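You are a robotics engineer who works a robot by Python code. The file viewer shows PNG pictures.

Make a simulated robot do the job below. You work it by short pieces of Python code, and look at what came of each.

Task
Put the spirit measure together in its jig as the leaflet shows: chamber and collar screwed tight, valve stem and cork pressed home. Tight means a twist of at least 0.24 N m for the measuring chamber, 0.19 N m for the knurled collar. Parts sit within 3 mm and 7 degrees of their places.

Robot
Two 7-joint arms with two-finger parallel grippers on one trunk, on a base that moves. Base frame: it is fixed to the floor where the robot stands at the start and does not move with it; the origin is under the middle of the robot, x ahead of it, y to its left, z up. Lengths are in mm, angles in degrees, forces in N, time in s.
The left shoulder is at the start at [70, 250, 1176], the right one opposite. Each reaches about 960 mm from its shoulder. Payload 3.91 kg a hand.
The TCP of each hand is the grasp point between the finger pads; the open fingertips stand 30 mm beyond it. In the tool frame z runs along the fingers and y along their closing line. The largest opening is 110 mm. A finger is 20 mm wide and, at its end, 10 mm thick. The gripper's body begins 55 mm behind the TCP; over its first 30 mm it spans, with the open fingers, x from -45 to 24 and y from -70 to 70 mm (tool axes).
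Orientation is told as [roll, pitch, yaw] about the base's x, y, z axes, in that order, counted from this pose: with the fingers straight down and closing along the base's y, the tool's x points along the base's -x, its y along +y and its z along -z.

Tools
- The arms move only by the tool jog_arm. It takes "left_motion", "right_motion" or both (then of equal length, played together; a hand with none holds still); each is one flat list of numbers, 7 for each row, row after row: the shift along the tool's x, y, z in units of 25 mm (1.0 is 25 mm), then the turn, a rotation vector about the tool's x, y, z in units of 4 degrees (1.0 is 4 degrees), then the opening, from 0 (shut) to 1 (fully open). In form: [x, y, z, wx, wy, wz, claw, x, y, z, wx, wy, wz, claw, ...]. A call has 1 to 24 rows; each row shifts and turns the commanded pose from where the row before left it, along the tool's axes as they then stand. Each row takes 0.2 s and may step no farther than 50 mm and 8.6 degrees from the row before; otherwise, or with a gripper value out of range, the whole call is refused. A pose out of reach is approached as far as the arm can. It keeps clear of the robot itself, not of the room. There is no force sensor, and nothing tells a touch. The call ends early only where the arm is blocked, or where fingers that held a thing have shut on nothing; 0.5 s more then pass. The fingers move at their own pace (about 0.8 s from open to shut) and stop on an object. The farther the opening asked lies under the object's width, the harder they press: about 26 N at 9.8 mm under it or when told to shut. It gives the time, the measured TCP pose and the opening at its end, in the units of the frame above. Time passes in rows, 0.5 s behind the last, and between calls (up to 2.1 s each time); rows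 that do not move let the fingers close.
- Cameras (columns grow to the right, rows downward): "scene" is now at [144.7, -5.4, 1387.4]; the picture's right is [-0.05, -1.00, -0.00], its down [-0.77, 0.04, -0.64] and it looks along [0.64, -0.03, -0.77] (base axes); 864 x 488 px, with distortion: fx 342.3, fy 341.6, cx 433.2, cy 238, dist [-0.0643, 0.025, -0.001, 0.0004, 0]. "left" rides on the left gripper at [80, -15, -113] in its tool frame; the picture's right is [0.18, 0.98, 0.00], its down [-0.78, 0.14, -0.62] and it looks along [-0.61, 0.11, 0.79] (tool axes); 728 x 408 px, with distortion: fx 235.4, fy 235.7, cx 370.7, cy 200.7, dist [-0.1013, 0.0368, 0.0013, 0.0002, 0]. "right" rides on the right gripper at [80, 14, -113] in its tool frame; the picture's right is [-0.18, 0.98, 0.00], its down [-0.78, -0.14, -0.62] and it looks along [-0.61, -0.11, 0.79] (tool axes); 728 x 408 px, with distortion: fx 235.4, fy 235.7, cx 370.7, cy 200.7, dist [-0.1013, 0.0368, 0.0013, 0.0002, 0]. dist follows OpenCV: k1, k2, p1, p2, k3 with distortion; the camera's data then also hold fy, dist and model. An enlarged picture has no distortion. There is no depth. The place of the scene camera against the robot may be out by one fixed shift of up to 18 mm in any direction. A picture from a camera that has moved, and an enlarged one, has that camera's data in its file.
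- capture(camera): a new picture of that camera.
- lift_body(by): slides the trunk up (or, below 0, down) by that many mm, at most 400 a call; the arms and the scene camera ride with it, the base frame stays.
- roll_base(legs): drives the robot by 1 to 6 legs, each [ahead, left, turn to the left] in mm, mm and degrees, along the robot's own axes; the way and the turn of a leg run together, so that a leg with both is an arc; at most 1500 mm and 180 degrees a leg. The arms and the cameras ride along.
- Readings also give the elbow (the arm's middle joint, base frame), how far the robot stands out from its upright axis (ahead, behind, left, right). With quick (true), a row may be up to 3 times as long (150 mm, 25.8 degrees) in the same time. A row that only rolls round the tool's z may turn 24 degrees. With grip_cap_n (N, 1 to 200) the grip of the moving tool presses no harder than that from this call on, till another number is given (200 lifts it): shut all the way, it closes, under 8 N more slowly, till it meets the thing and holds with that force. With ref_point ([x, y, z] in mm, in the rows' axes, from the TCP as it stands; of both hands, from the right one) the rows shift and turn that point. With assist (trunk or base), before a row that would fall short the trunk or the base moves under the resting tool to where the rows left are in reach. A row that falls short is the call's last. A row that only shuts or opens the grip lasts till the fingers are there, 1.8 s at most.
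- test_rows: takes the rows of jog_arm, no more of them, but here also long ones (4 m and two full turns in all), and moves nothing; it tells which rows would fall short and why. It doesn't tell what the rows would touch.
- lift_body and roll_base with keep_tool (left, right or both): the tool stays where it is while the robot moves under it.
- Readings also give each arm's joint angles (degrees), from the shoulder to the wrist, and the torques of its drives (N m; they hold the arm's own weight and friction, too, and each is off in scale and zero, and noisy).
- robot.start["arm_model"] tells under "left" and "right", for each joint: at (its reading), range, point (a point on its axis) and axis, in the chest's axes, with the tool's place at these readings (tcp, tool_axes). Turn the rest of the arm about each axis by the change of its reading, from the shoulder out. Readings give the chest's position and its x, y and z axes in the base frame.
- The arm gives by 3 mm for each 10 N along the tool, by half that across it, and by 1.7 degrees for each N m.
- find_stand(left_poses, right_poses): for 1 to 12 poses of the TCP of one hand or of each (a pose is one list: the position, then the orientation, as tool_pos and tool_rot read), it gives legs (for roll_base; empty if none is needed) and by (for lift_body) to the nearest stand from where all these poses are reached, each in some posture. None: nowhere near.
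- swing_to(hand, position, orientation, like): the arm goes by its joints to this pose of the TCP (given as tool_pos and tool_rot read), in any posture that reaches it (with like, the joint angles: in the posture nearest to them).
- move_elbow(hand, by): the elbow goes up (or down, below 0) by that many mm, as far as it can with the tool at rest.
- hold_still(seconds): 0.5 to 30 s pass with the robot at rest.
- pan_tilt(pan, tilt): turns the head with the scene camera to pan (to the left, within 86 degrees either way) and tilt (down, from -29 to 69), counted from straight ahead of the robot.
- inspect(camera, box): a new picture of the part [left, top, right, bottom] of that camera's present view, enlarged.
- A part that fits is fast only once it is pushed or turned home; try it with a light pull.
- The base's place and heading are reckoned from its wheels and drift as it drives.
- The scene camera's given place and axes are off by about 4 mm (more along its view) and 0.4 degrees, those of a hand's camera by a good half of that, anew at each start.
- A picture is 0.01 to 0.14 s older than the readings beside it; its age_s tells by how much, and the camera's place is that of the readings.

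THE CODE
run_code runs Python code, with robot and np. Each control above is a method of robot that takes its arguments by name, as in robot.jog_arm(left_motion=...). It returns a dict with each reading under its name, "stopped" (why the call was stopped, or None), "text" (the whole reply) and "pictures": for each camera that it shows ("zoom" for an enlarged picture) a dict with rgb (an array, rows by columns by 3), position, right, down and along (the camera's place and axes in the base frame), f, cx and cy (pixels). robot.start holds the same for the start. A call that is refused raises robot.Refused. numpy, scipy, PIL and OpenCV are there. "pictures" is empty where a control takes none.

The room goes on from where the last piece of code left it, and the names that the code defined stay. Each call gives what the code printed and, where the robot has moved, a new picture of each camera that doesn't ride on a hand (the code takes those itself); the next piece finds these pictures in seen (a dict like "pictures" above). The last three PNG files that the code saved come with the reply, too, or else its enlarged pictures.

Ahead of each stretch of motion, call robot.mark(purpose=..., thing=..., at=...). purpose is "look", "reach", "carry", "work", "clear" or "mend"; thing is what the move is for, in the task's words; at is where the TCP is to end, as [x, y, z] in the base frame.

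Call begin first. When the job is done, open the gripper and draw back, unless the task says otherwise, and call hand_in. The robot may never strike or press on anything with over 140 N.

Request:
begin()

```text
The code runs in /workdir/runs/start0.
clock: 0.0
left_tool_pos: [532.5, 139.1, 1107.6]
left_tool_rot: [-0.1, 0.1, -0.1]
left_finger_gap: 110.1
left_joint angles: [83.4, 33.4, -62.5, 107.6, -88.3, 114.4, -106.8]
left_joint torques: [27.2, 1.33, 8.27, 1.03, -0.19, -0.07, -0.07]
left_elbow: [409.4, 454.8, 1146.3]
right_tool_pos: [441.6, -235.9, 1194.2]
right_tool_rot: [0.0, 0.1, 0.0]
right_finger_gap: 110.2
right_joint angles: [98.1, 51.1, -63.5, 119.5, -67.9, 115.2, -105.5]
right_joint torques: [22.05, -1.65, 9.79, -0.76, -0.16, 0.48, -0.02]
right_elbow: [332.0, -550.1, 1222.1]
trunk travel left (down, up): [-611.0, 329.0]
robot x, y, heading: [1.1, -0.9, 0.1]
stands out: [583.0, 290.0, 536.0, 630.0]
chest position: [4.9, 1.0, 1175.1]
chest axes: [[1.0, 0.0, -0.0038], [0.0, 1.0, 0.0004], [0.0038, -0.0004, 1.0]]
head pan, tilt: [-3.1, 49.9]
at 0 s; pictures: scene
```

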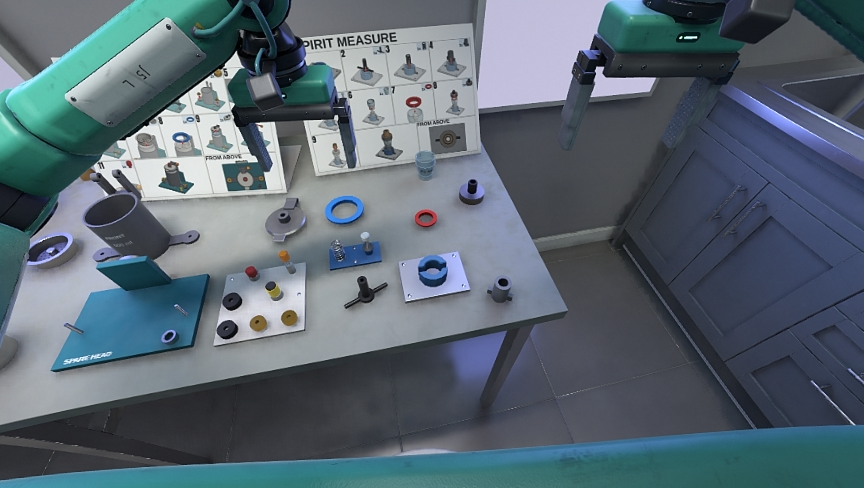

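```python
print(robot.start.keys())
print(robot.start['arm_model'])
from PIL import Image
def save(p,name):
    Image.fromarray(p['rgb']).save(name)
r=robot.inspect(camera='scene',box=[295,15,495,185]); print(r['text']); save(r['pictures']['zoom'],'a.png')
r=robot.inspect(camera='scene',box=[310,140,540,320]); save(r['pictures']['zoom'],'b.png')
r=robot.capture(camera='left'); print(r['text']); save(r['pictures']['left'],'c.png')
```

```text
dict_keys(['stopped', 'text', 'clock', 'left_tool_pos', 'left_tool_rot', 'left_finger_gap', 'left_joint angles', 'left_joint torques', 'left_elbow', 'right_tool_pos', 'right_tool_rot', 'right_finger_gap', 'right_joint angles', 'right_joint torques', 'right_elbow', 'trunk travel left (down, up)', 'robot x, y, heading', 'stands out', 'chest position', 'chest axes', 'head pan, tilt', 'pictures', 'arm_model'])
{'left': {'at': [83.41, 33.41, -62.46, 107.57, -88.26, 114.38, -106.84], 'range': [[-66.0, 170.0], [-23.0, 147.0], [-147.0, 147.0], [2.0, 144.0], [-164.0, 164.0], [-115.0, 115.0], [-172.0, 172.0]], 'point': [[65.5, 174.9, 0.5], [65.5, 250.5, 0.5], [165.0, 316.6, -10.7], [408.1, 455.9, -28.5], [458.0, 358.7, 21.2], [523.7, 139.4, 125.6], [524.1, 139.4, 70.6]], 'axis': [[0.0, -1.0, 0.0004], [0.1109, 0.0004, 0.9938], [-0.8296, -0.5505, 0.0929], [0.1546, -0.3864, -0.9093], [-0.261, 0.8717, -0.4148], [0.9571, 0.2896, 0.0063], [-0.0067, 0.0003, 1.0]], 'slides': [False, False, False, False, False, False, False], 'tcp': [525.0, 139.4, -64.4], 'tool_axes': [[-1.0, 0.0001, -0.0067], [0.0001, 1.0, -0.0003], [0.0067, -0.0003, -1.0]]}, 'right': {'at': [98.08, 51.14, -63.54, 119.5, -67.95, 115.16, -105.47], 'range': [[-66.0, 170.0], [-23.0, 147.0], [-147.0, 147.0], [2.0, 144.0], [-164.0, 164.0], [-115.0, 115.0], [-172.0, 172.0]], 'point': [[65.5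, -173.9, 0.7], [65.5, -249.5, 0.7], [140.0, -342.9, 11.6], [326.3, -549.7, 47.9], [371.6, -454.4, 105.3], [431.6, -234.9, 212.6], [432.0, -234.9, 157.6]], 'axis': [[0.0, -1.0, 0.0004], [0.1444, -0.0004, -0.9895], [0.6209, -0.7786, 0.091], [-0.4726, -0.2792, 0.8359], [0.2386, 0.8726, 0.4263], [-0.9637, 0.2667, -0.0066], [0.0067, -0.0005, -1.0]], 'slides': [False, False, False, False, False, False, False], 'tcp': [432.9, -235.0, 22.6], 'tool_axes': [[-1.0, 0.0, -0.0067], [0.0, 1.0, -0.0005], [0.0067, -0.0005, -1.0]]}}
2.75 times; it has an f, cx and cy of its own
taken
at 0 s; pictures: a.png, b.png, c.png
```

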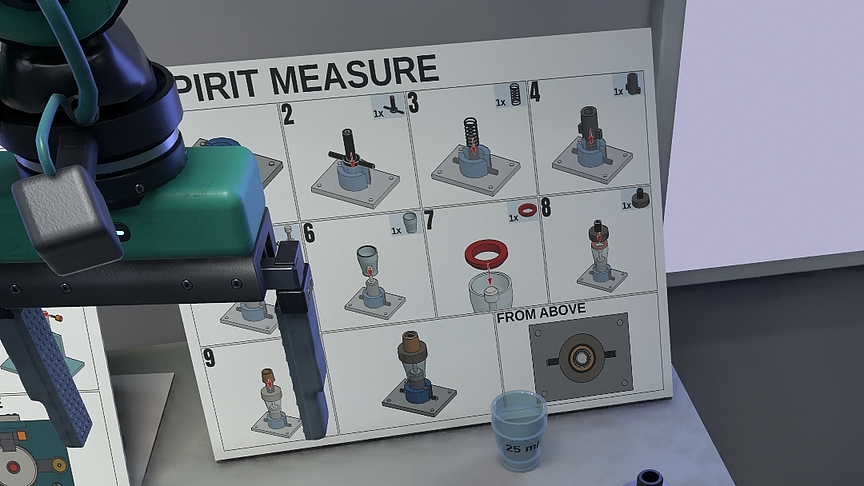

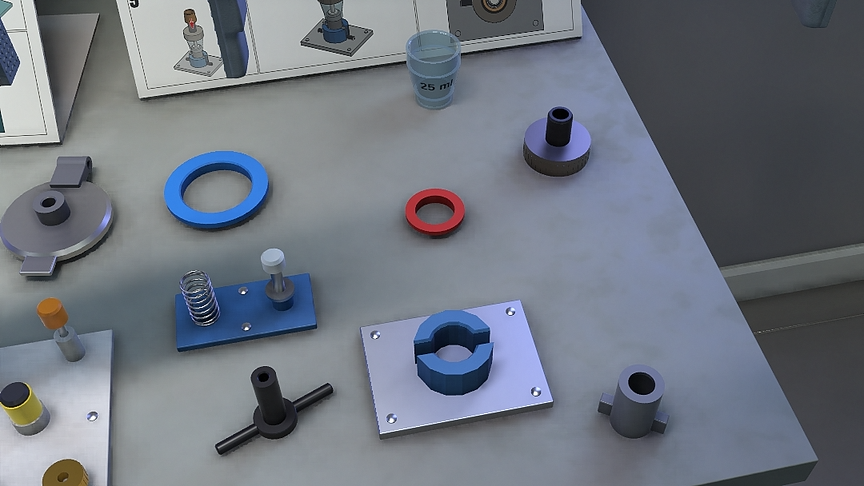

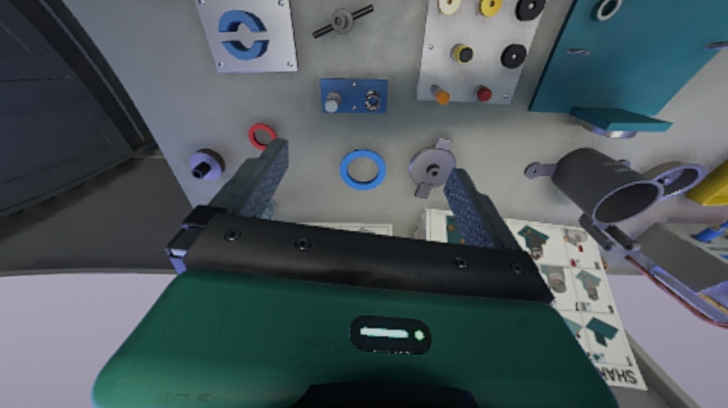

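```python
def zoom(box,name,cam='scene'):
    r=robot.inspect(camera=cam,box=box); p=r['pictures']['zoom']; save(p,name); return p
z=zoom([335,35,480,90],'a.png')
z=zoom([335,78,480,130],'b.png')
z=zoom([310,118,480,180],'c.png')
print(z.keys(), z['rgb'].shape, {k:v for k,v in z.items() if k!='rgb'})
```

```text
dict_keys(['position', 'right', 'down', 'along', 'f', 'cx', 'cy', 'age_s', 'rgb']) (486, 864, 3) {'position': array([ 144.7,   -5.4, 1387.4]), 'right': array([-5.390e-02, -9.985e-01, -2.000e-04]), 'down': array([-0.766 ,  0.0415, -0.6415]), 'along': array([ 0.6405, -0.0344, -0.7672]), 'f': 1717.8, 'cx': 627.4, 'cy': 695.1, 'age_s': 0.045}
at 0 s; pictures: a.png, b.png, c.png
```

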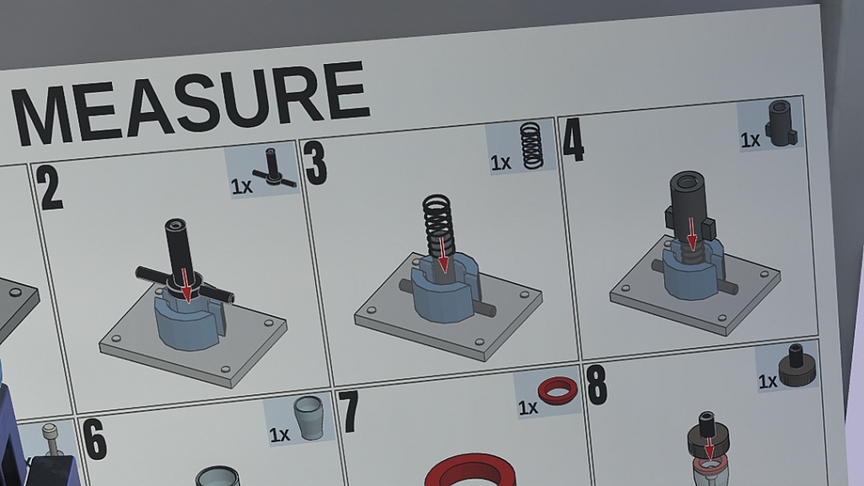

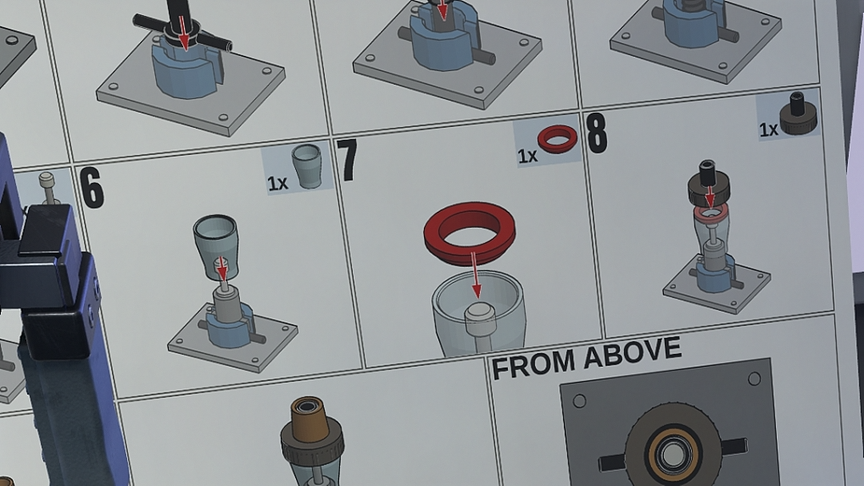

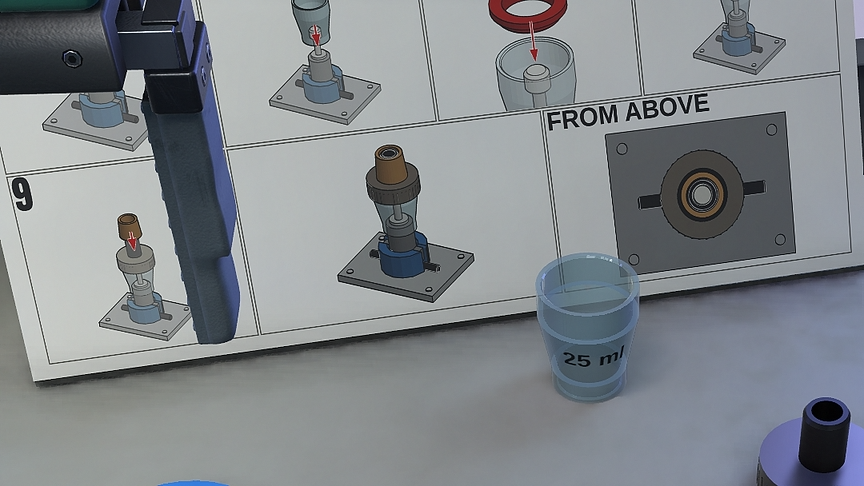

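```python
z=zoom([0,130,330,380],'a.png')
r=robot.capture(camera='right'); save(r['pictures']['right'],'b.png')
z=zoom([150,0,480,240],'c.png','left')
```

```text
at 0 s; pictures: a.png, b.png, c.png
```

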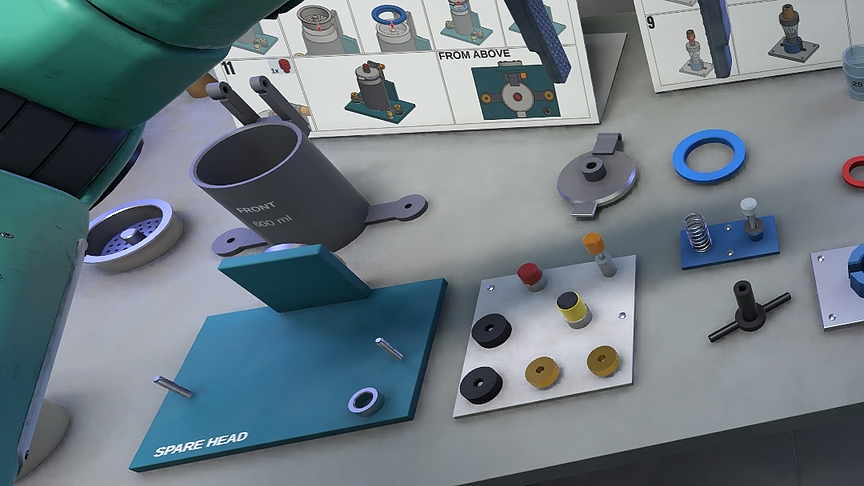

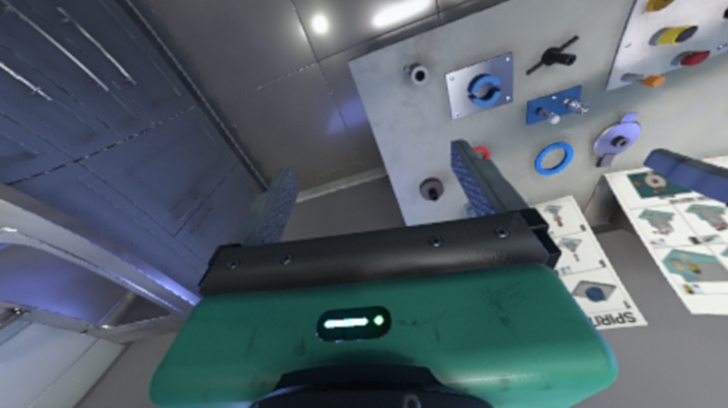

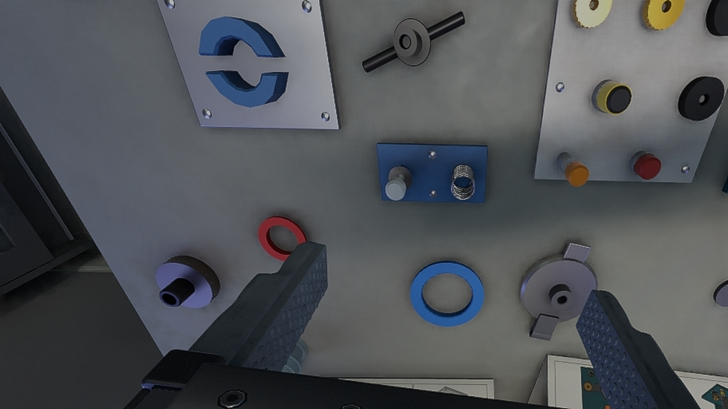

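```python
z=zoom([40,140,160,220],'a.png')
z=zoom([540,80,728,300],'b.png','left')
z=zoom([520,180,680,340],'c.png','right')
```

```text
at 0 s; pictures: a.png, b.png, c.png
```

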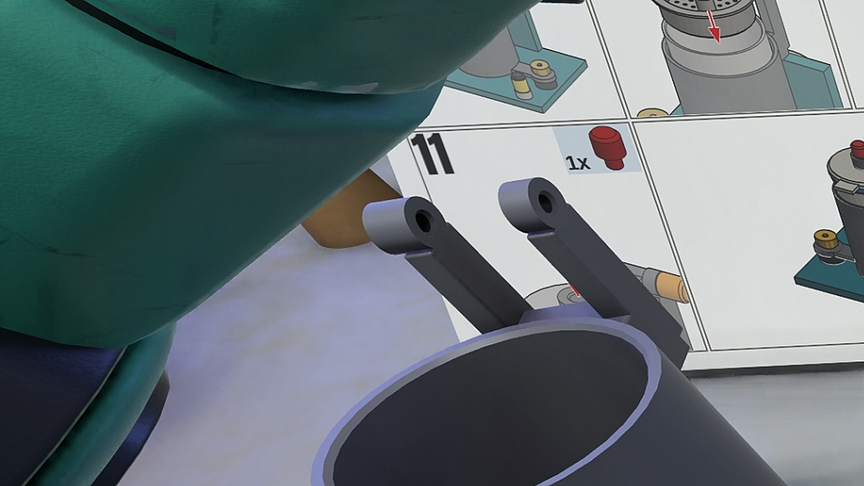

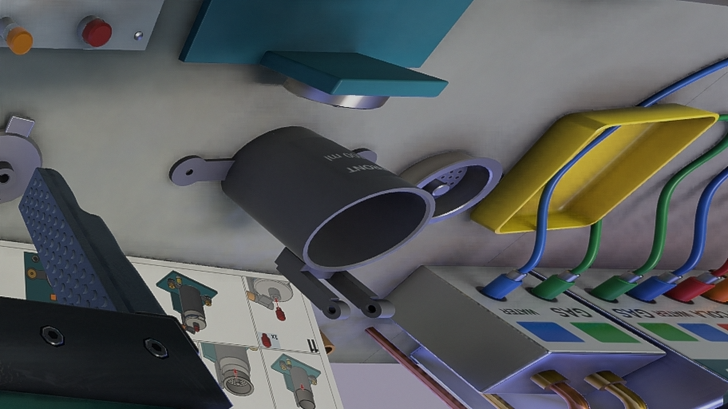

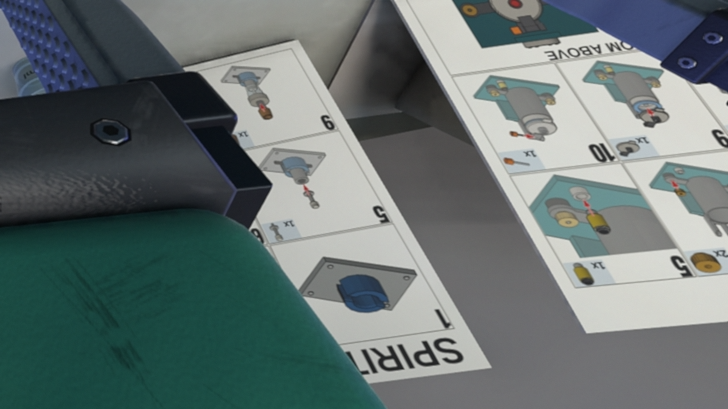

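```python
import cv2
from scipy.spatial.transform import Rotation as Rot
def ray(p,u,v):
    if 'dist' in p and p.get('dist') is not None:
        K=np.array([[p['f'],0,p['cx']],[0,p.get('fy',p['f']),p['cy']],[0,0,1.]])
        x,y=cv2.undistortPointsIter(np.array([[[u,v]]],float),K,np.array(p['dist'],float),None,None,(3,100,1e-9))[0,0]
    else:
        x=(u-p['cx'])/p['f'];y=(v-p['cy'])/p['f']
    d=x*np.array(p['right'])+y*np.array(p['down'])+np.array(p['along'])
    return np.array(p['position'],float),d/np.linalg.norm(d)
def onz(p,u,v,z):
    o,d=ray(p,u,v); return o+d*(z-o[2])/d[2]
def tri(*obs):
    A=np.zeros((3,3));b=np.zeros(3);rs=[]
    for p,u,v in obs:
        o,d=ray(p,u,v);M=np.eye(3)-np.outer(d,d);A+=M;b+=M@o;rs.append((o,M))
    X=np.linalg.solve(A,b)
    return X.round(1),[round(float(np.linalg.norm(M@(X-o))),1) for o,M in rs]
def proj(p,X):
    X=np.atleast_2d(np.array(X,float))-np.array(p['position'])
    c=np.stack([X@p['right'],X@p['down'],X@p['along']],1)
    x=c[:,0]/c[:,2];y=c[:,1]/c[:,2]
    fy=p['f']
    if p.get('dist') is not None:
        k1,k2,p1,p2,k3=p['dist'];r2=x*x+y*y;g=1+k1*r2+k2*r2*r2+k3*r2**3
        x,y=x*g+2*p1*x*y+p2*(r2+2*x*x),y*g+p1*(r2+2*y*y)+2*p2*x*y
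        fy=p['fy']
    return np.stack([x*p['f']+p['cx'],y*fy+p['cy']],1)
S0=robot.capture(camera='scene')['pictures']['scene']
L0=robot.capture(camera='left')['pictures']['left']
R0=robot.capture(camera='right')['pictures']['right']
print({k:v for k,v in S0.items() if k!='rgb'})
print({k:v for k,v in L0.items() if k!='rgb'})
zS=zoom([385,235,485,315],'a.png')
zL=zoom([190,0,310,85],'b.png','left')
zR=zoom([430,45,530,125],'c.png','right')
```

```text
{'position': array([ 144.7,   -5.4, 1387.4]), 'right': array([-5.390e-02, -9.985e-01, -2.000e-04]), 'down': array([-0.766 ,  0.0415, -0.6415]), 'along': array([ 0.6405, -0.0344, -0.7672]), 'f': 342.3, 'cx': 433.2, 'cy': 238.0, 'fy': 341.6, 'dist': array([-0.0643,  0.025 , -0.001 ,  0.0004,  0.    ]), 'model': 'radial', 'age_s': 0.045}
{'position': array([ 453.9,  124.3, 1220.3]), 'right': array([-0.1779,  0.984 ,  0.    ]), 'down': array([0.7751, 0.1401, 0.6161]), 'along': array([ 0.6063,  0.1097, -0.7876]), 'f': 235.4, 'cx': 370.7, 'cy': 200.7, 'fy': 235.7, 'dist': array([-0.1013,  0.0368,  0.0013,  0.0002,  0.    ]), 'model': 'radial', 'age_s': 0.045}
at 0 s; pictures: a.png, b.png, c.png
```

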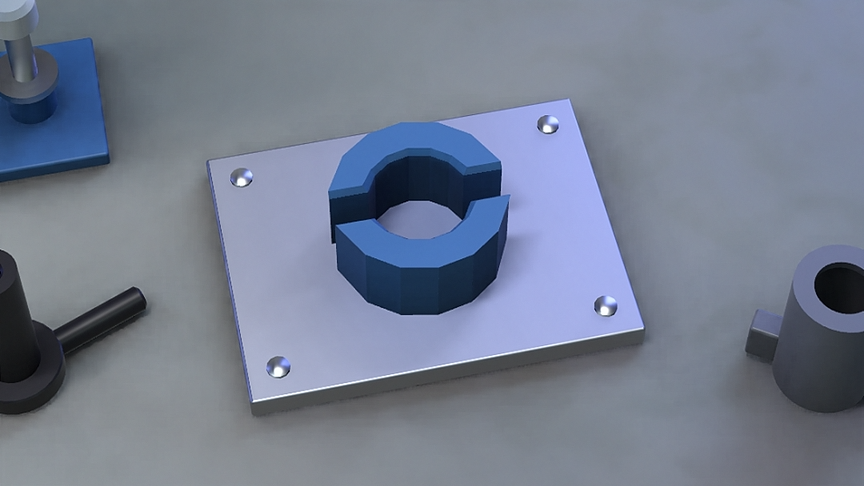

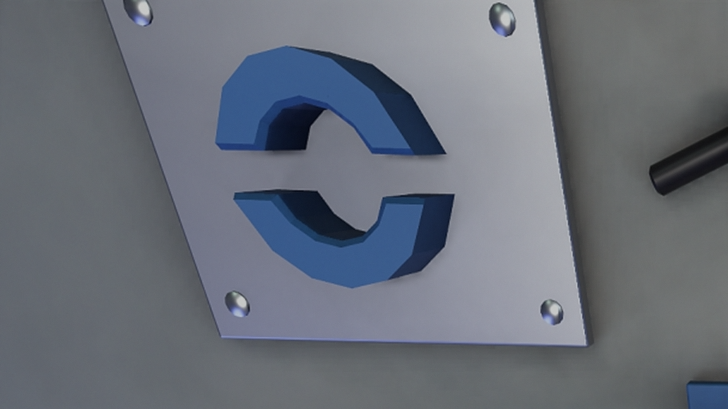

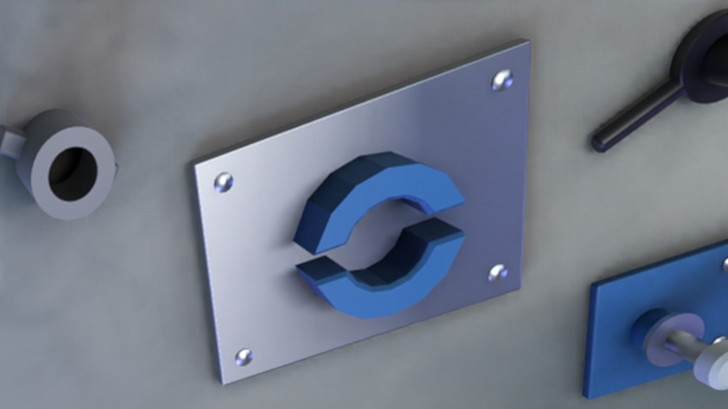

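```python
rv={'nl':((278,367),(502,19),(502,80)),'nr':((605,306),(138,10),(223,183)),'fl':((241,177),(552,312),(498,272)),'fr':((548,124),(237,304),(243,357))}
for k,(s,l,r_) in rv.items():
    X,e=tri((zL,*l),(zR,*r_)); print(k,X,e,'all',tri((zS,*s),(zL,*l),(zR,*r_)),'scene on z',onz(zS,*s,X[2]).round(1))
cn={'fl':((207,161),(586,346),(520,289)),'fr':((570,99),(221,336),(223,384))}
for k,(s,l,r_) in cn.items():
    X,e=tri((zL,*l),(zR,*r_)); print(k,X,e,'all',tri((zS,*s),(zL,*l),(zR,*r_)),'scene on z',onz(zS,*s,X[2]).round(1))
zS2=zoom([320,225,400,315],'a.png')
zL2=zoom([300,0,400,125],'b.png','left')
zR2=zoom([510,25,610,135],'c.png','right')
```

```text
nl [448.4   8.9 848.6] [0.3, 0.3] all (array([450.4,  12.6, 856.4]), [9.1, 2.1, 7.5]) scene on z [461.6  20.3 848.6]
nr [464.5 -90.2 849.6] [0.3, 0.3] all (array([466.4, -85.1, 856.5]), [8.9, 2.0, 7.4]) scene on z [476.8 -79.2 849.6]
fl [517.6  20.1 848.9] [0.9, 0.9] all (array([518.5,  23.6, 856.7]), [9.1, 2.1, 7.4]) scene on z [531.4  31.4 848.9]
fr [533.4 -79.2 849.5] [0.7, 0.7] all (array([534.3, -74.4, 856.6]), [9.1, 2.1, 7.5]) scene on z [546.7 -68.4 849.5]
fl [525.9  30.5 848.3] [0.6, 0.6] all (array([526.6,  34.1, 855.4]), [9.2, 2.5, 7.1]) scene on z [538.7  42.3 848.3]
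fr [543.9 -86.8 848.7] [0.8, 0.8] all (array([544.7, -82.1, 855.8]), [8.8, 1.9, 7.3]) scene on z [557.2 -76.7 848.7]
at 0 s; pictures: a.png, b.png, c.png
```

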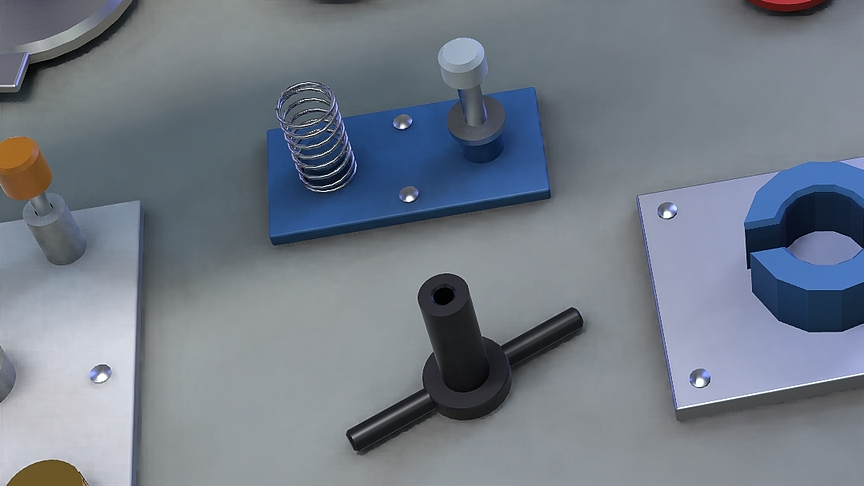

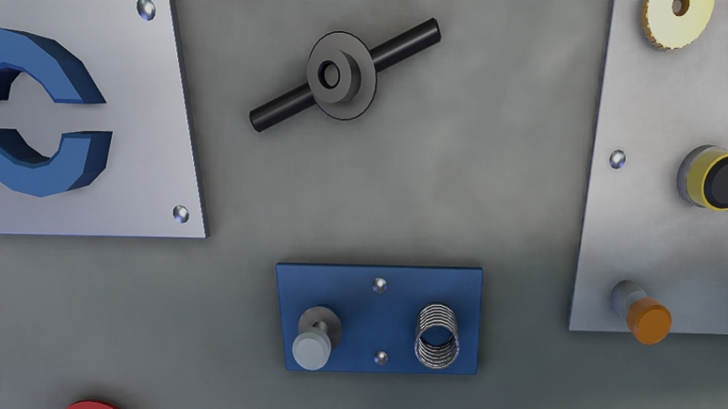

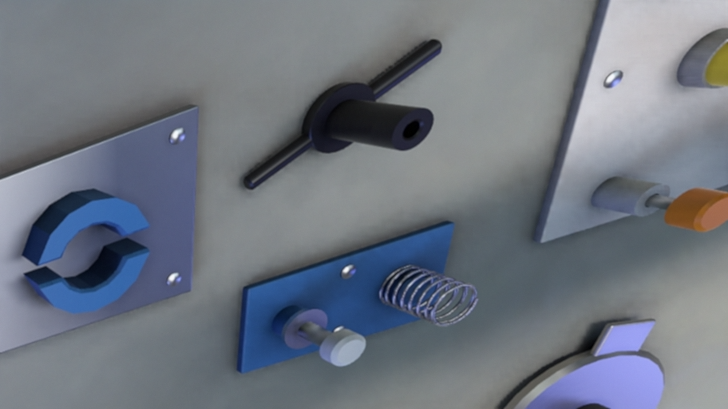

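```python
pts={'pl_top':((443,295),(329,75),(411,129)),'briv':((408,194),(379,285),(348,272)),'stemtop':((461,54),(311,351),(347,350)),'wriv':((100,373),(617,159),(614,79)),'sprtop':((306,104),(437,349),(453,305)),'wcorner':((141,201),(570,330),(540,242))}
obs=[]
for k,(s,l,r_) in rv.items(): obs.append((zS,s,tri((zL,*l),(zR,*r_))[0]))
for k,(s,l,r_) in pts.items():
    X,e=tri((zL2,*l),(zR2,*r_)); print(k,X,e,'scene on z',(onz(zS2,*s,X[2])-X).round(1)); obs.append((zS2,s,X))
A=np.zeros((3,3));b=np.zeros(3)
for p,s,X in obs:
    o,d=ray(p,*s);M=np.eye(3)-np.outer(d,d);A+=M;b+=M@(X-o)
print(np.linalg.solve(A,b),np.linalg.eigvalsh(A))
print('bar ends',tri((zL2,254,121),(zR2,248,182)),tri((zL2,437,29),(zR2,437,46)))
zS3=zoom([400,140,500,240],'a.png')
zL3=zoom([180,105,300,195],'b.png','left')
zR3=zoom([390,130,510,225],'c.png','right')
```

```text
pl_top [455.8  87.4 893.3] [0.4, 0.4] scene on z [14.4 12.3  0. ]
briv [531.6 113.4 846.3] [0.7, 0.7] scene on z [14.1 12.6  0. ]
stemtop [553.   88.6 896.7] [0.8, 0.8] scene on z [15.6 12.1  0. ]
wriv [462.3 211.  844.9] [0.6, 0.6] scene on z [14.5 12.9  0. ]
sprtop [545.2 144.8 883. ] [1.4, 1.4] scene on z [14.8 12.   0. ]
wcorner [535.6 212.7 842. ] [1.0, 1.0] scene on z [15.3 11.9  0. ]
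[-11.68222648 -11.18422696  -3.40991725] [0.25735961 9.77260739 9.970033  ]
bar ends (array([477.4,  51. , 843.4]), [0.6, 0.6]) (array([433.6, 123.9, 843.7]), [0.4, 0.4])
at 0 s; pictures: a.png, b.png, c.png
```

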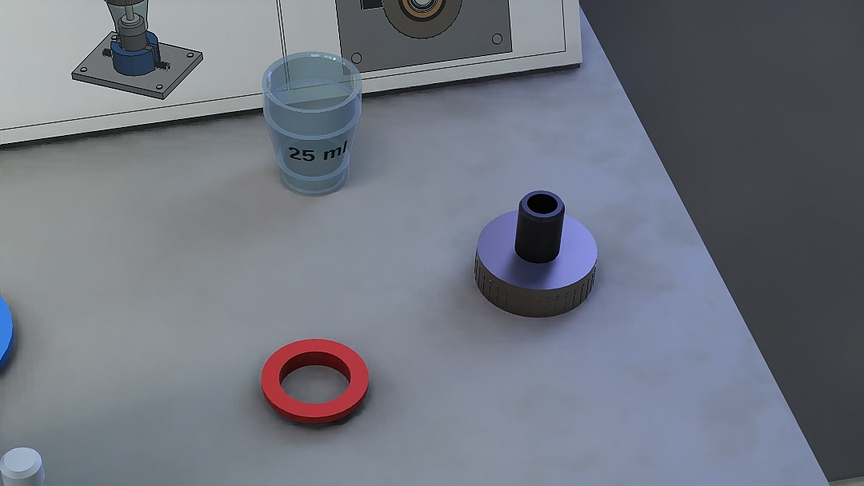

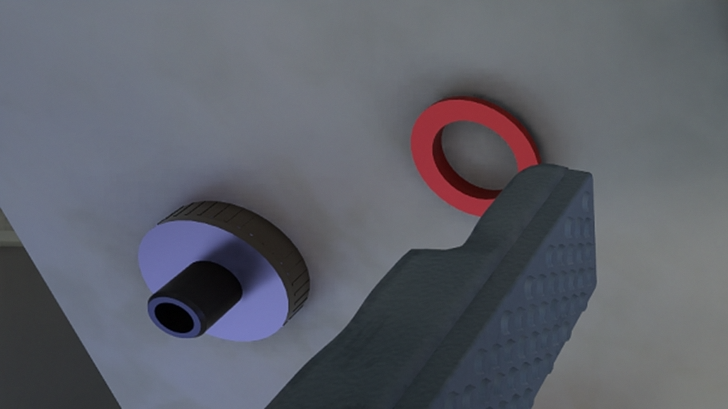

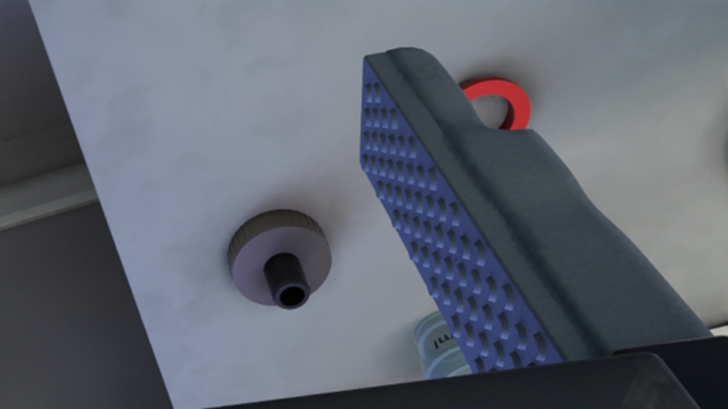

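```python
SH=np.array([-11.7,-11.2,-3.4])
def fixS(p):
    q=dict(p); q['position']=np.array(p['position'])+SH; return q
zS4=zoom([470,262,540,315],'a.png')
zC=zoom([55,155,125,200],'b.png')
z=zoom([360,122,420,168],'c.png')
print('collar top',tri((fixS(zS3),541,204),(zL3,174,317),(zR3,292,295)))
print('seal top',tri((fixS(zS3),315,377),(zL3,474,158)))
print('cork foot',onz(fixS(S0),87,179,840))
print('chamber foot',onz(fixS(zS3),314,172,840))
```

```text
collar top (array([ 705.3, -134.3,  887. ]), [0.3, 1.8, 1.4])
seal top (array([637.9, -28.3, 849.9]), [0.4, 0.4])
cork foot [829.06230299 827.59965132 840.        ]
chamber foot [789.53542577 -33.45871998 840.        ]
at 0 s; pictures: a.png, b.png, c.png
```

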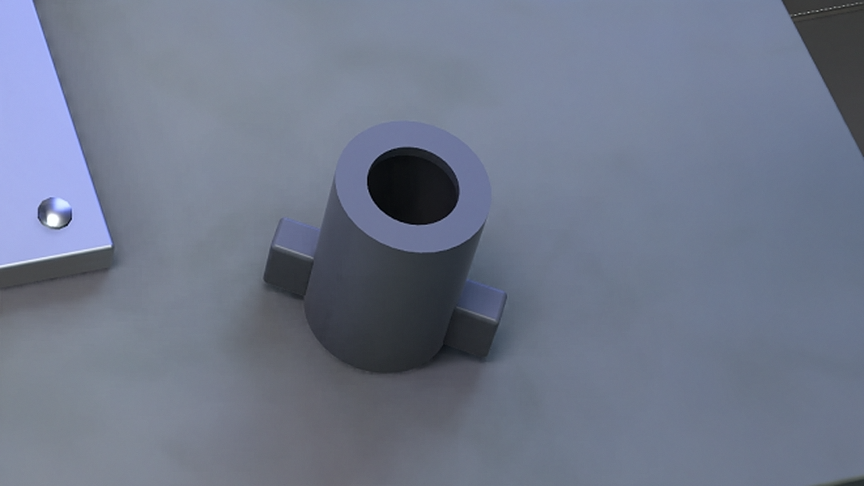

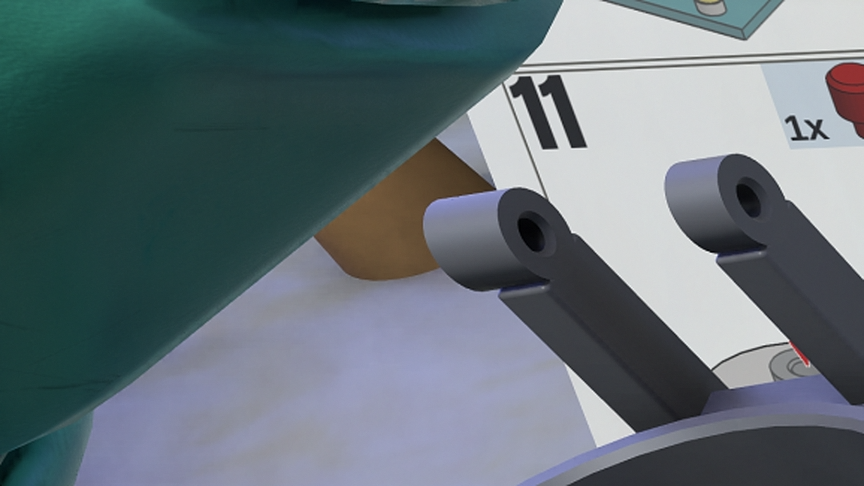

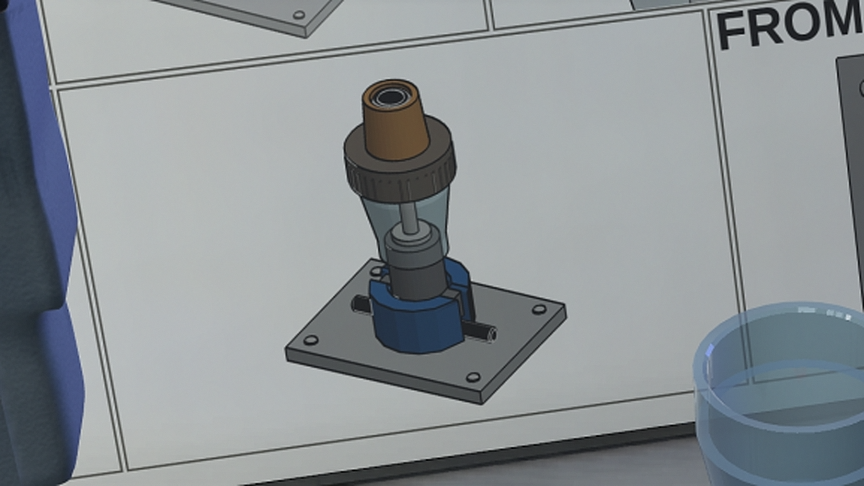

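```python
print(proj(L0,[829,828,850]))
zLc=zoom([560,215,660,290],'a.png','left')
f=fixS(zC)
for u,v in [(345,272),(385,281),(435,271),(497,190),(437,138),(313,236)]: print(onz(f,u,v,840).round(0))
z=zoom([0,200,140,420],'b.png')
z=zoom([640,40,864,300],'c.png')
```

```text
[[601.20703535 260.50113448]]
[825. 837. 840.]
[821. 825. 840.]
[824. 816. 840.]
[854. 819. 840.]
[875. 846. 840.]
[839. 852. 840.]
at 0 s; pictures: a.png, b.png, c.png
```

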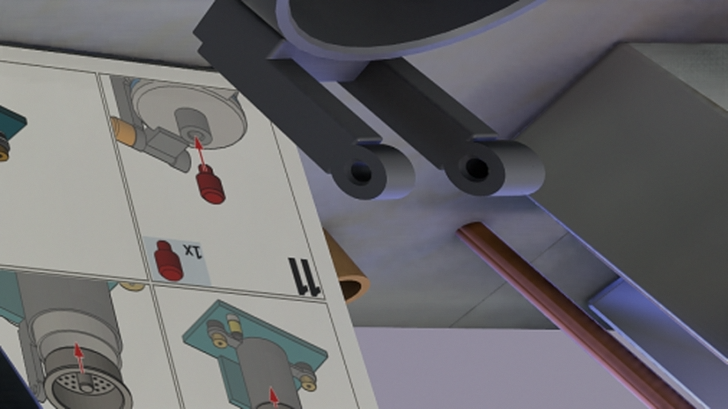

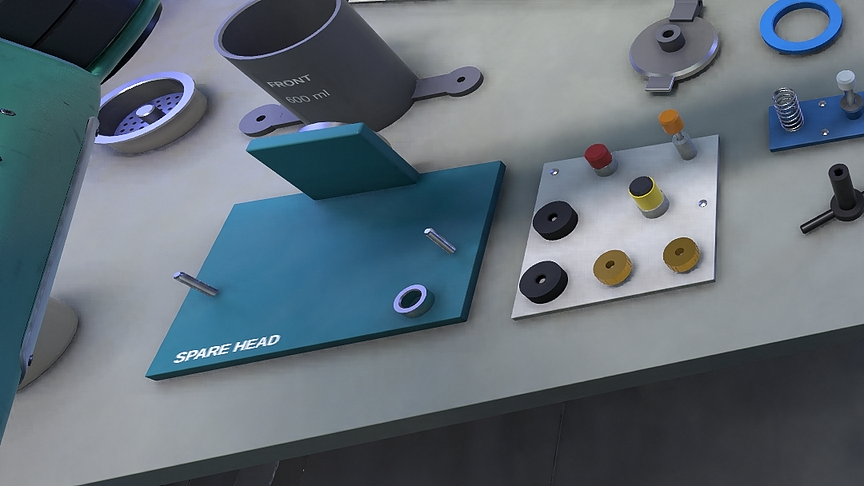

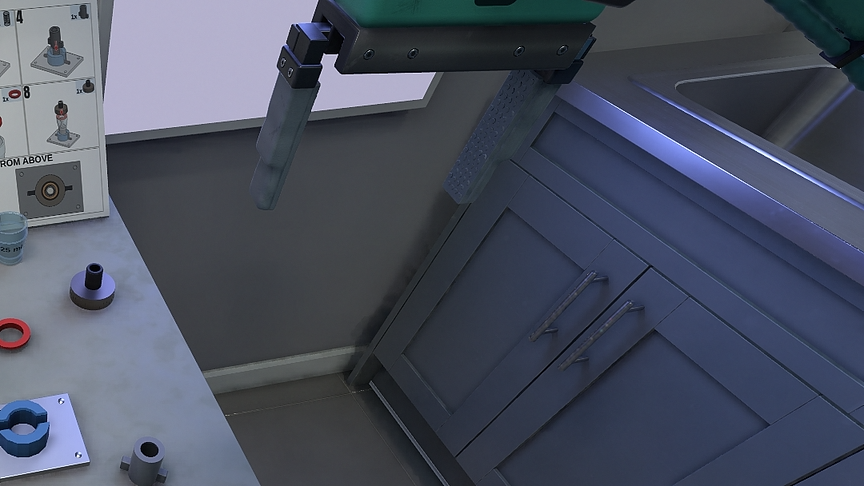

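```python
from scipy.optimize import least_squares
from scipy.ndimage import map_coordinates, gaussian_filter
def circ(c,r,a,n=None):
    a=np.radians(a)
    P=np.stack([np.cos(a),np.sin(a),0*a],1)*r
    if n is not None:
        n=np.array(n,float);n/=np.linalg.norm(n); ax=np.cross([0,0,1],n)
        P=Rot.from_rotvec(ax/max(np.linalg.norm(ax),1e-12)*np.arccos(np.clip(n[2],-1,1))).apply(P)
    return np.array(c,float)+P
def edges(p,c,r,arcs=((0,360),),w=5,n=None,sig=0.8):
    a=np.concatenate([np.arange(s,e,4.) for s,e in arcs])
    uv=proj(p,circ(c,r,a,n)); t=proj(p,circ(c,r,a+0.5,n))-uv; t/=np.linalg.norm(t,axis=1)[:,None]; nn=np.stack([t[:,1],-t[:,0]],1)
    if '_g' not in p: p['_g']=gaussian_filter(np.sqrt(p['rgb'].astype(float)),(sig,sig,0))
    im=p['_g']; s=np.arange(-w,w+.01,.25); out=[]
    for q,m in zip(uv,nn):
        xy=q+s[:,None]*m
        if xy.min()<1 or xy[:,0].max()>im.shape[1]-2 or xy[:,1].max()>im.shape[0]-2: continue
        v=np.stack([map_coordinates(im[...,k],[xy[:,1],xy[:,0]],order=1) for k in range(3)],1)
        g=np.linalg.norm(v[4:]-v[:-4],axis=1); i=g.argmax()
        out.append(xy[i+2])
    return np.array(out)
def fitc(views,c,r,freez=False,freer=True,ws=(6,3,2),n=None):
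    # views: list of (pic, arcs)
    c=np.array(c,float); nv=np.array([0,0,1.]) if n is None else np.array(n,float)/np.linalg.norm(n)
    for w in ws:
        E=[]
        for p,arcs in views:
            e=edges(p,c,r,arcs or ((0,360),),w,n); E.append((np.array(p['position']),np.array([ray(p,*q)[1] for q in e])))
        def res(x):
            cc=np.array([x[0],x[1],x[2] if freez else c[2]]);rr=x[3] if freer else r
            return np.concatenate([np.linalg.norm(o+d*(((cc-o)@nv)/(d@nv))[:,None]-cc,axis=1)-rr for o,d in E])
        s=least_squares(res,[*c,r],loss='cauchy',f_scale=0.15)
        c=np.array([s.x[0],s.x[1],s.x[2] if freez else c[2]]); r=s.x[3] if freer else r
    return c.round(2),round(float(r),2),round(float(np.median(abs(res(s.x)))),3)
def draw(p,circles=(),name=None,pts=(),lines=()):
    im=np.ascontiguousarray(p['rgb'].copy())
    for cc in circles:
        uv=proj(p,circ(cc[0],cc[1],np.arange(0,360,8.),cc[2] if len(cc)>2 else None))
        for q in uv: cv2.circle(im,(int(round(q[0]*8)),int(round(q[1]*8))),6,(0,255,0),-1,cv2.LINE_AA,3)
    for X in pts:
        q=proj(p,X)[0]; cv2.drawMarker(im,(int(round(q[0])),int(round(q[1]))),(255,255,0),cv2.MARKER_CROSS,9,1)
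    for A_,B_ in lines:
        q=proj(p,[A_,B_]); cv2.line(im,tuple(int(round(x*8)) for x in q[0]),tuple(int(round(x*8)) for x in q[1]),(255,0,255),1,cv2.LINE_AA,3)
    if name: Image.fromarray(im).save(name)
    return im
def mont(ims,name,cols=2):
    h=max(i.shape[0] for i in ims);w=max(i.shape[1] for i in ims);rows=(len(ims)+cols-1)//cols
    M=np.zeros((h*rows,w*cols,3),np.uint8)
    for k,i in enumerate(ims): M[k//cols*h:k//cols*h+i.shape[0],k%cols*w:k%cols*w+i.shape[1]]=i
    Image.fromarray(M).save(name)
def look(cam,X,mag=6):
    p=robot.capture(camera=cam)['pictures'][cam]
    if cam=='scene': p=fixS(p)
    H,W=p['rgb'].shape[:2]; u,v=proj(p,X)[0]; w,h=W/mag/2,H/mag/2
    u=min(max(u,w),W-w);v=min(max(v,h),H-h)
    z=robot.inspect(camera=cam,box=[int(round(u-w)),int(round(v-h)),int(round(u+w)),int(round(v+h))])['pictures']['zoom']
    return fixS(z) if cam=='scene' else dict(z)
f4=fixS(zS4);f3=fixS(zS3);f2=fixS(zS2);f1=fixS(zS)
X=tri((f4,413,186),(zR,73,173));print('body',X)
b=fitc([(f4,None),(zR,None)],X[0],14,True);print('body top',b)
b2=fitc([(f4,None)],b[0],8.3);print('body hole',b2)
pl=fitc([(f2,None),(zL2,None),(zR2,None)],[455.8,87.4,893.3],7.5,True);print('pl top',pl)
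st=fitc([(f2,None),(zL2,None)],[553,88.6,896.7],6.5,True);print('stem top',st)
se=fitc([(f3,((-80,80),(120,240))),(zL3,((120,330),))],[637.9,-28.3,849.9],21,True);print('seal',se)
se2=fitc([(f3,None)],se[0],14);print('seal in',se2)
X=tri((f3,537,248),(zL3,213,281),(zR3,282,267));print('collar disc',X)
co=fitc([(f3,None),(zL3,None),(zR3,None)],X[0],25,True);print('collar',co)
co2=fitc([(f3,None),(zL3,None),(zR3,None)],[705.3,-134.3,887],6,True);print('collar bore',co2)
for zz in (885,890,895,900): print(zz,onz(f3,312,82,zz), np.linalg.norm(onz(f3,262,82,zz)-onz(f3,362,82,zz)))
print(onz(f3,314,171,840),np.linalg.norm(onz(f3,279,171,840)-onz(f3,349,171,840)))
mont([draw(f4,[b[:2],b2[:2],([*b[0][:2],840],b[1])]),draw(f3,[se[:2],se2[:2],co[:2],co2[:2],([*co[0][:2],840],co[1])]),draw(f2,[pl[:2],st[:2],([*pl[0][:2],840],14),([*pl[0][:2],848],14)]),draw(f1,[([491,-35,848],15),([491,-35,876],15),([491,-35,876],27)])],'a.png')
```

```text
body (array([ 443. , -152.9,  886.5]), [0.6, 0.6])
body top (array([ 443.82, -152.64,  885.67]), 14.61, 0.093)
body hole (array([ 443.17, -153.52,  885.67]), 8.64, 0.034)
pl top (array([455.92,  87.38, 894.17]), 8.1, 0.215)
stem top (array([553.37,  88.78, 897.02]), 8.07, 0.126)
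seal (array([637.4 , -27.76, 850.01]), 23.85, 0.133)
seal in (array([637.39, -27.75, 850.01]), 15.93, 0.076)
collar disc (array([ 704.8, -134.5,  860.7]), [0.5, 1.3, 0.9])
collar (array([ 704.04, -134.44,  860.99]), 27.89, 0.33)
collar bore (array([ 704.41, -134.53,  887.68]), 6.82, 0.228)
885 [803.52271845 -33.80064407 885.        ] 49.22890713576717
890 [796.80405394 -33.62829293 890.        ] 48.735631513164286
895 [790.08538943 -33.45594178 895.        ] 48.24235589056141
900 [783.36672491 -33.28359064 900.        ] 47.74908026795854
[790.31798091 -33.48990638 840.        ] 35.56455348504149
at 0 s; pictures: a.png
```

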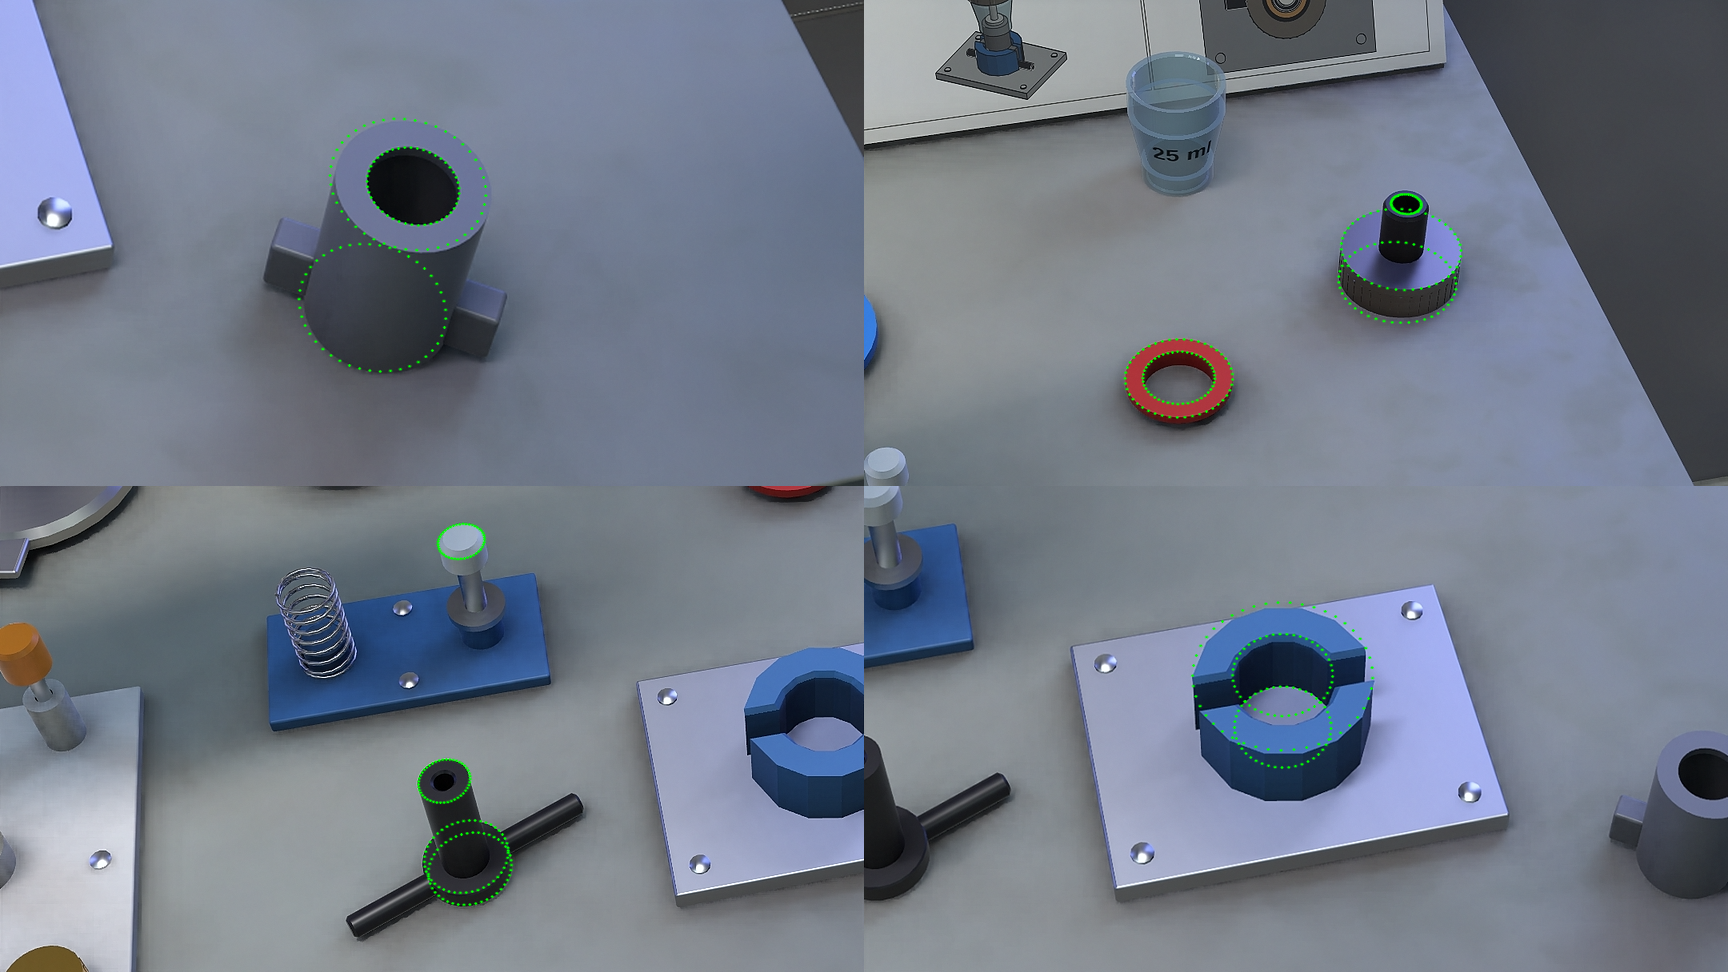

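```python
R0m=np.diag([-1.,1,-1])
def Rm(rpy): return Rot.from_euler('xyz',rpy,degrees=True).as_matrix()@R0m
def rpy_of(R): return Rot.from_matrix(R@R0m).as_euler('xyz',degrees=True)
last=robot.start
def pose(h,r=None):
    r=r or last; return np.array(r[h+'_tool_pos'],float),Rm(r[h+'_tool_rot'])
def t2b(h,x): P,R=pose(h); return P+R@np.array(x,float)
def b2t(h,X): P,R=pose(h); return R.T@(np.array(X,float)-P)
ims=[];FT={}
for h in ('left','right'):
    for s in (-1,1):
        z=look(h,t2b(h,[0,55*s,18]),5); FT[h,s]=z
        ims.append(draw(z,pts=[t2b(h,[x,55*s,zz]) for x in (-10,0,10) for zz in (30,0)]))
mont(ims,'a.png')
```

```text
at 0 s; pictures: a.png
```

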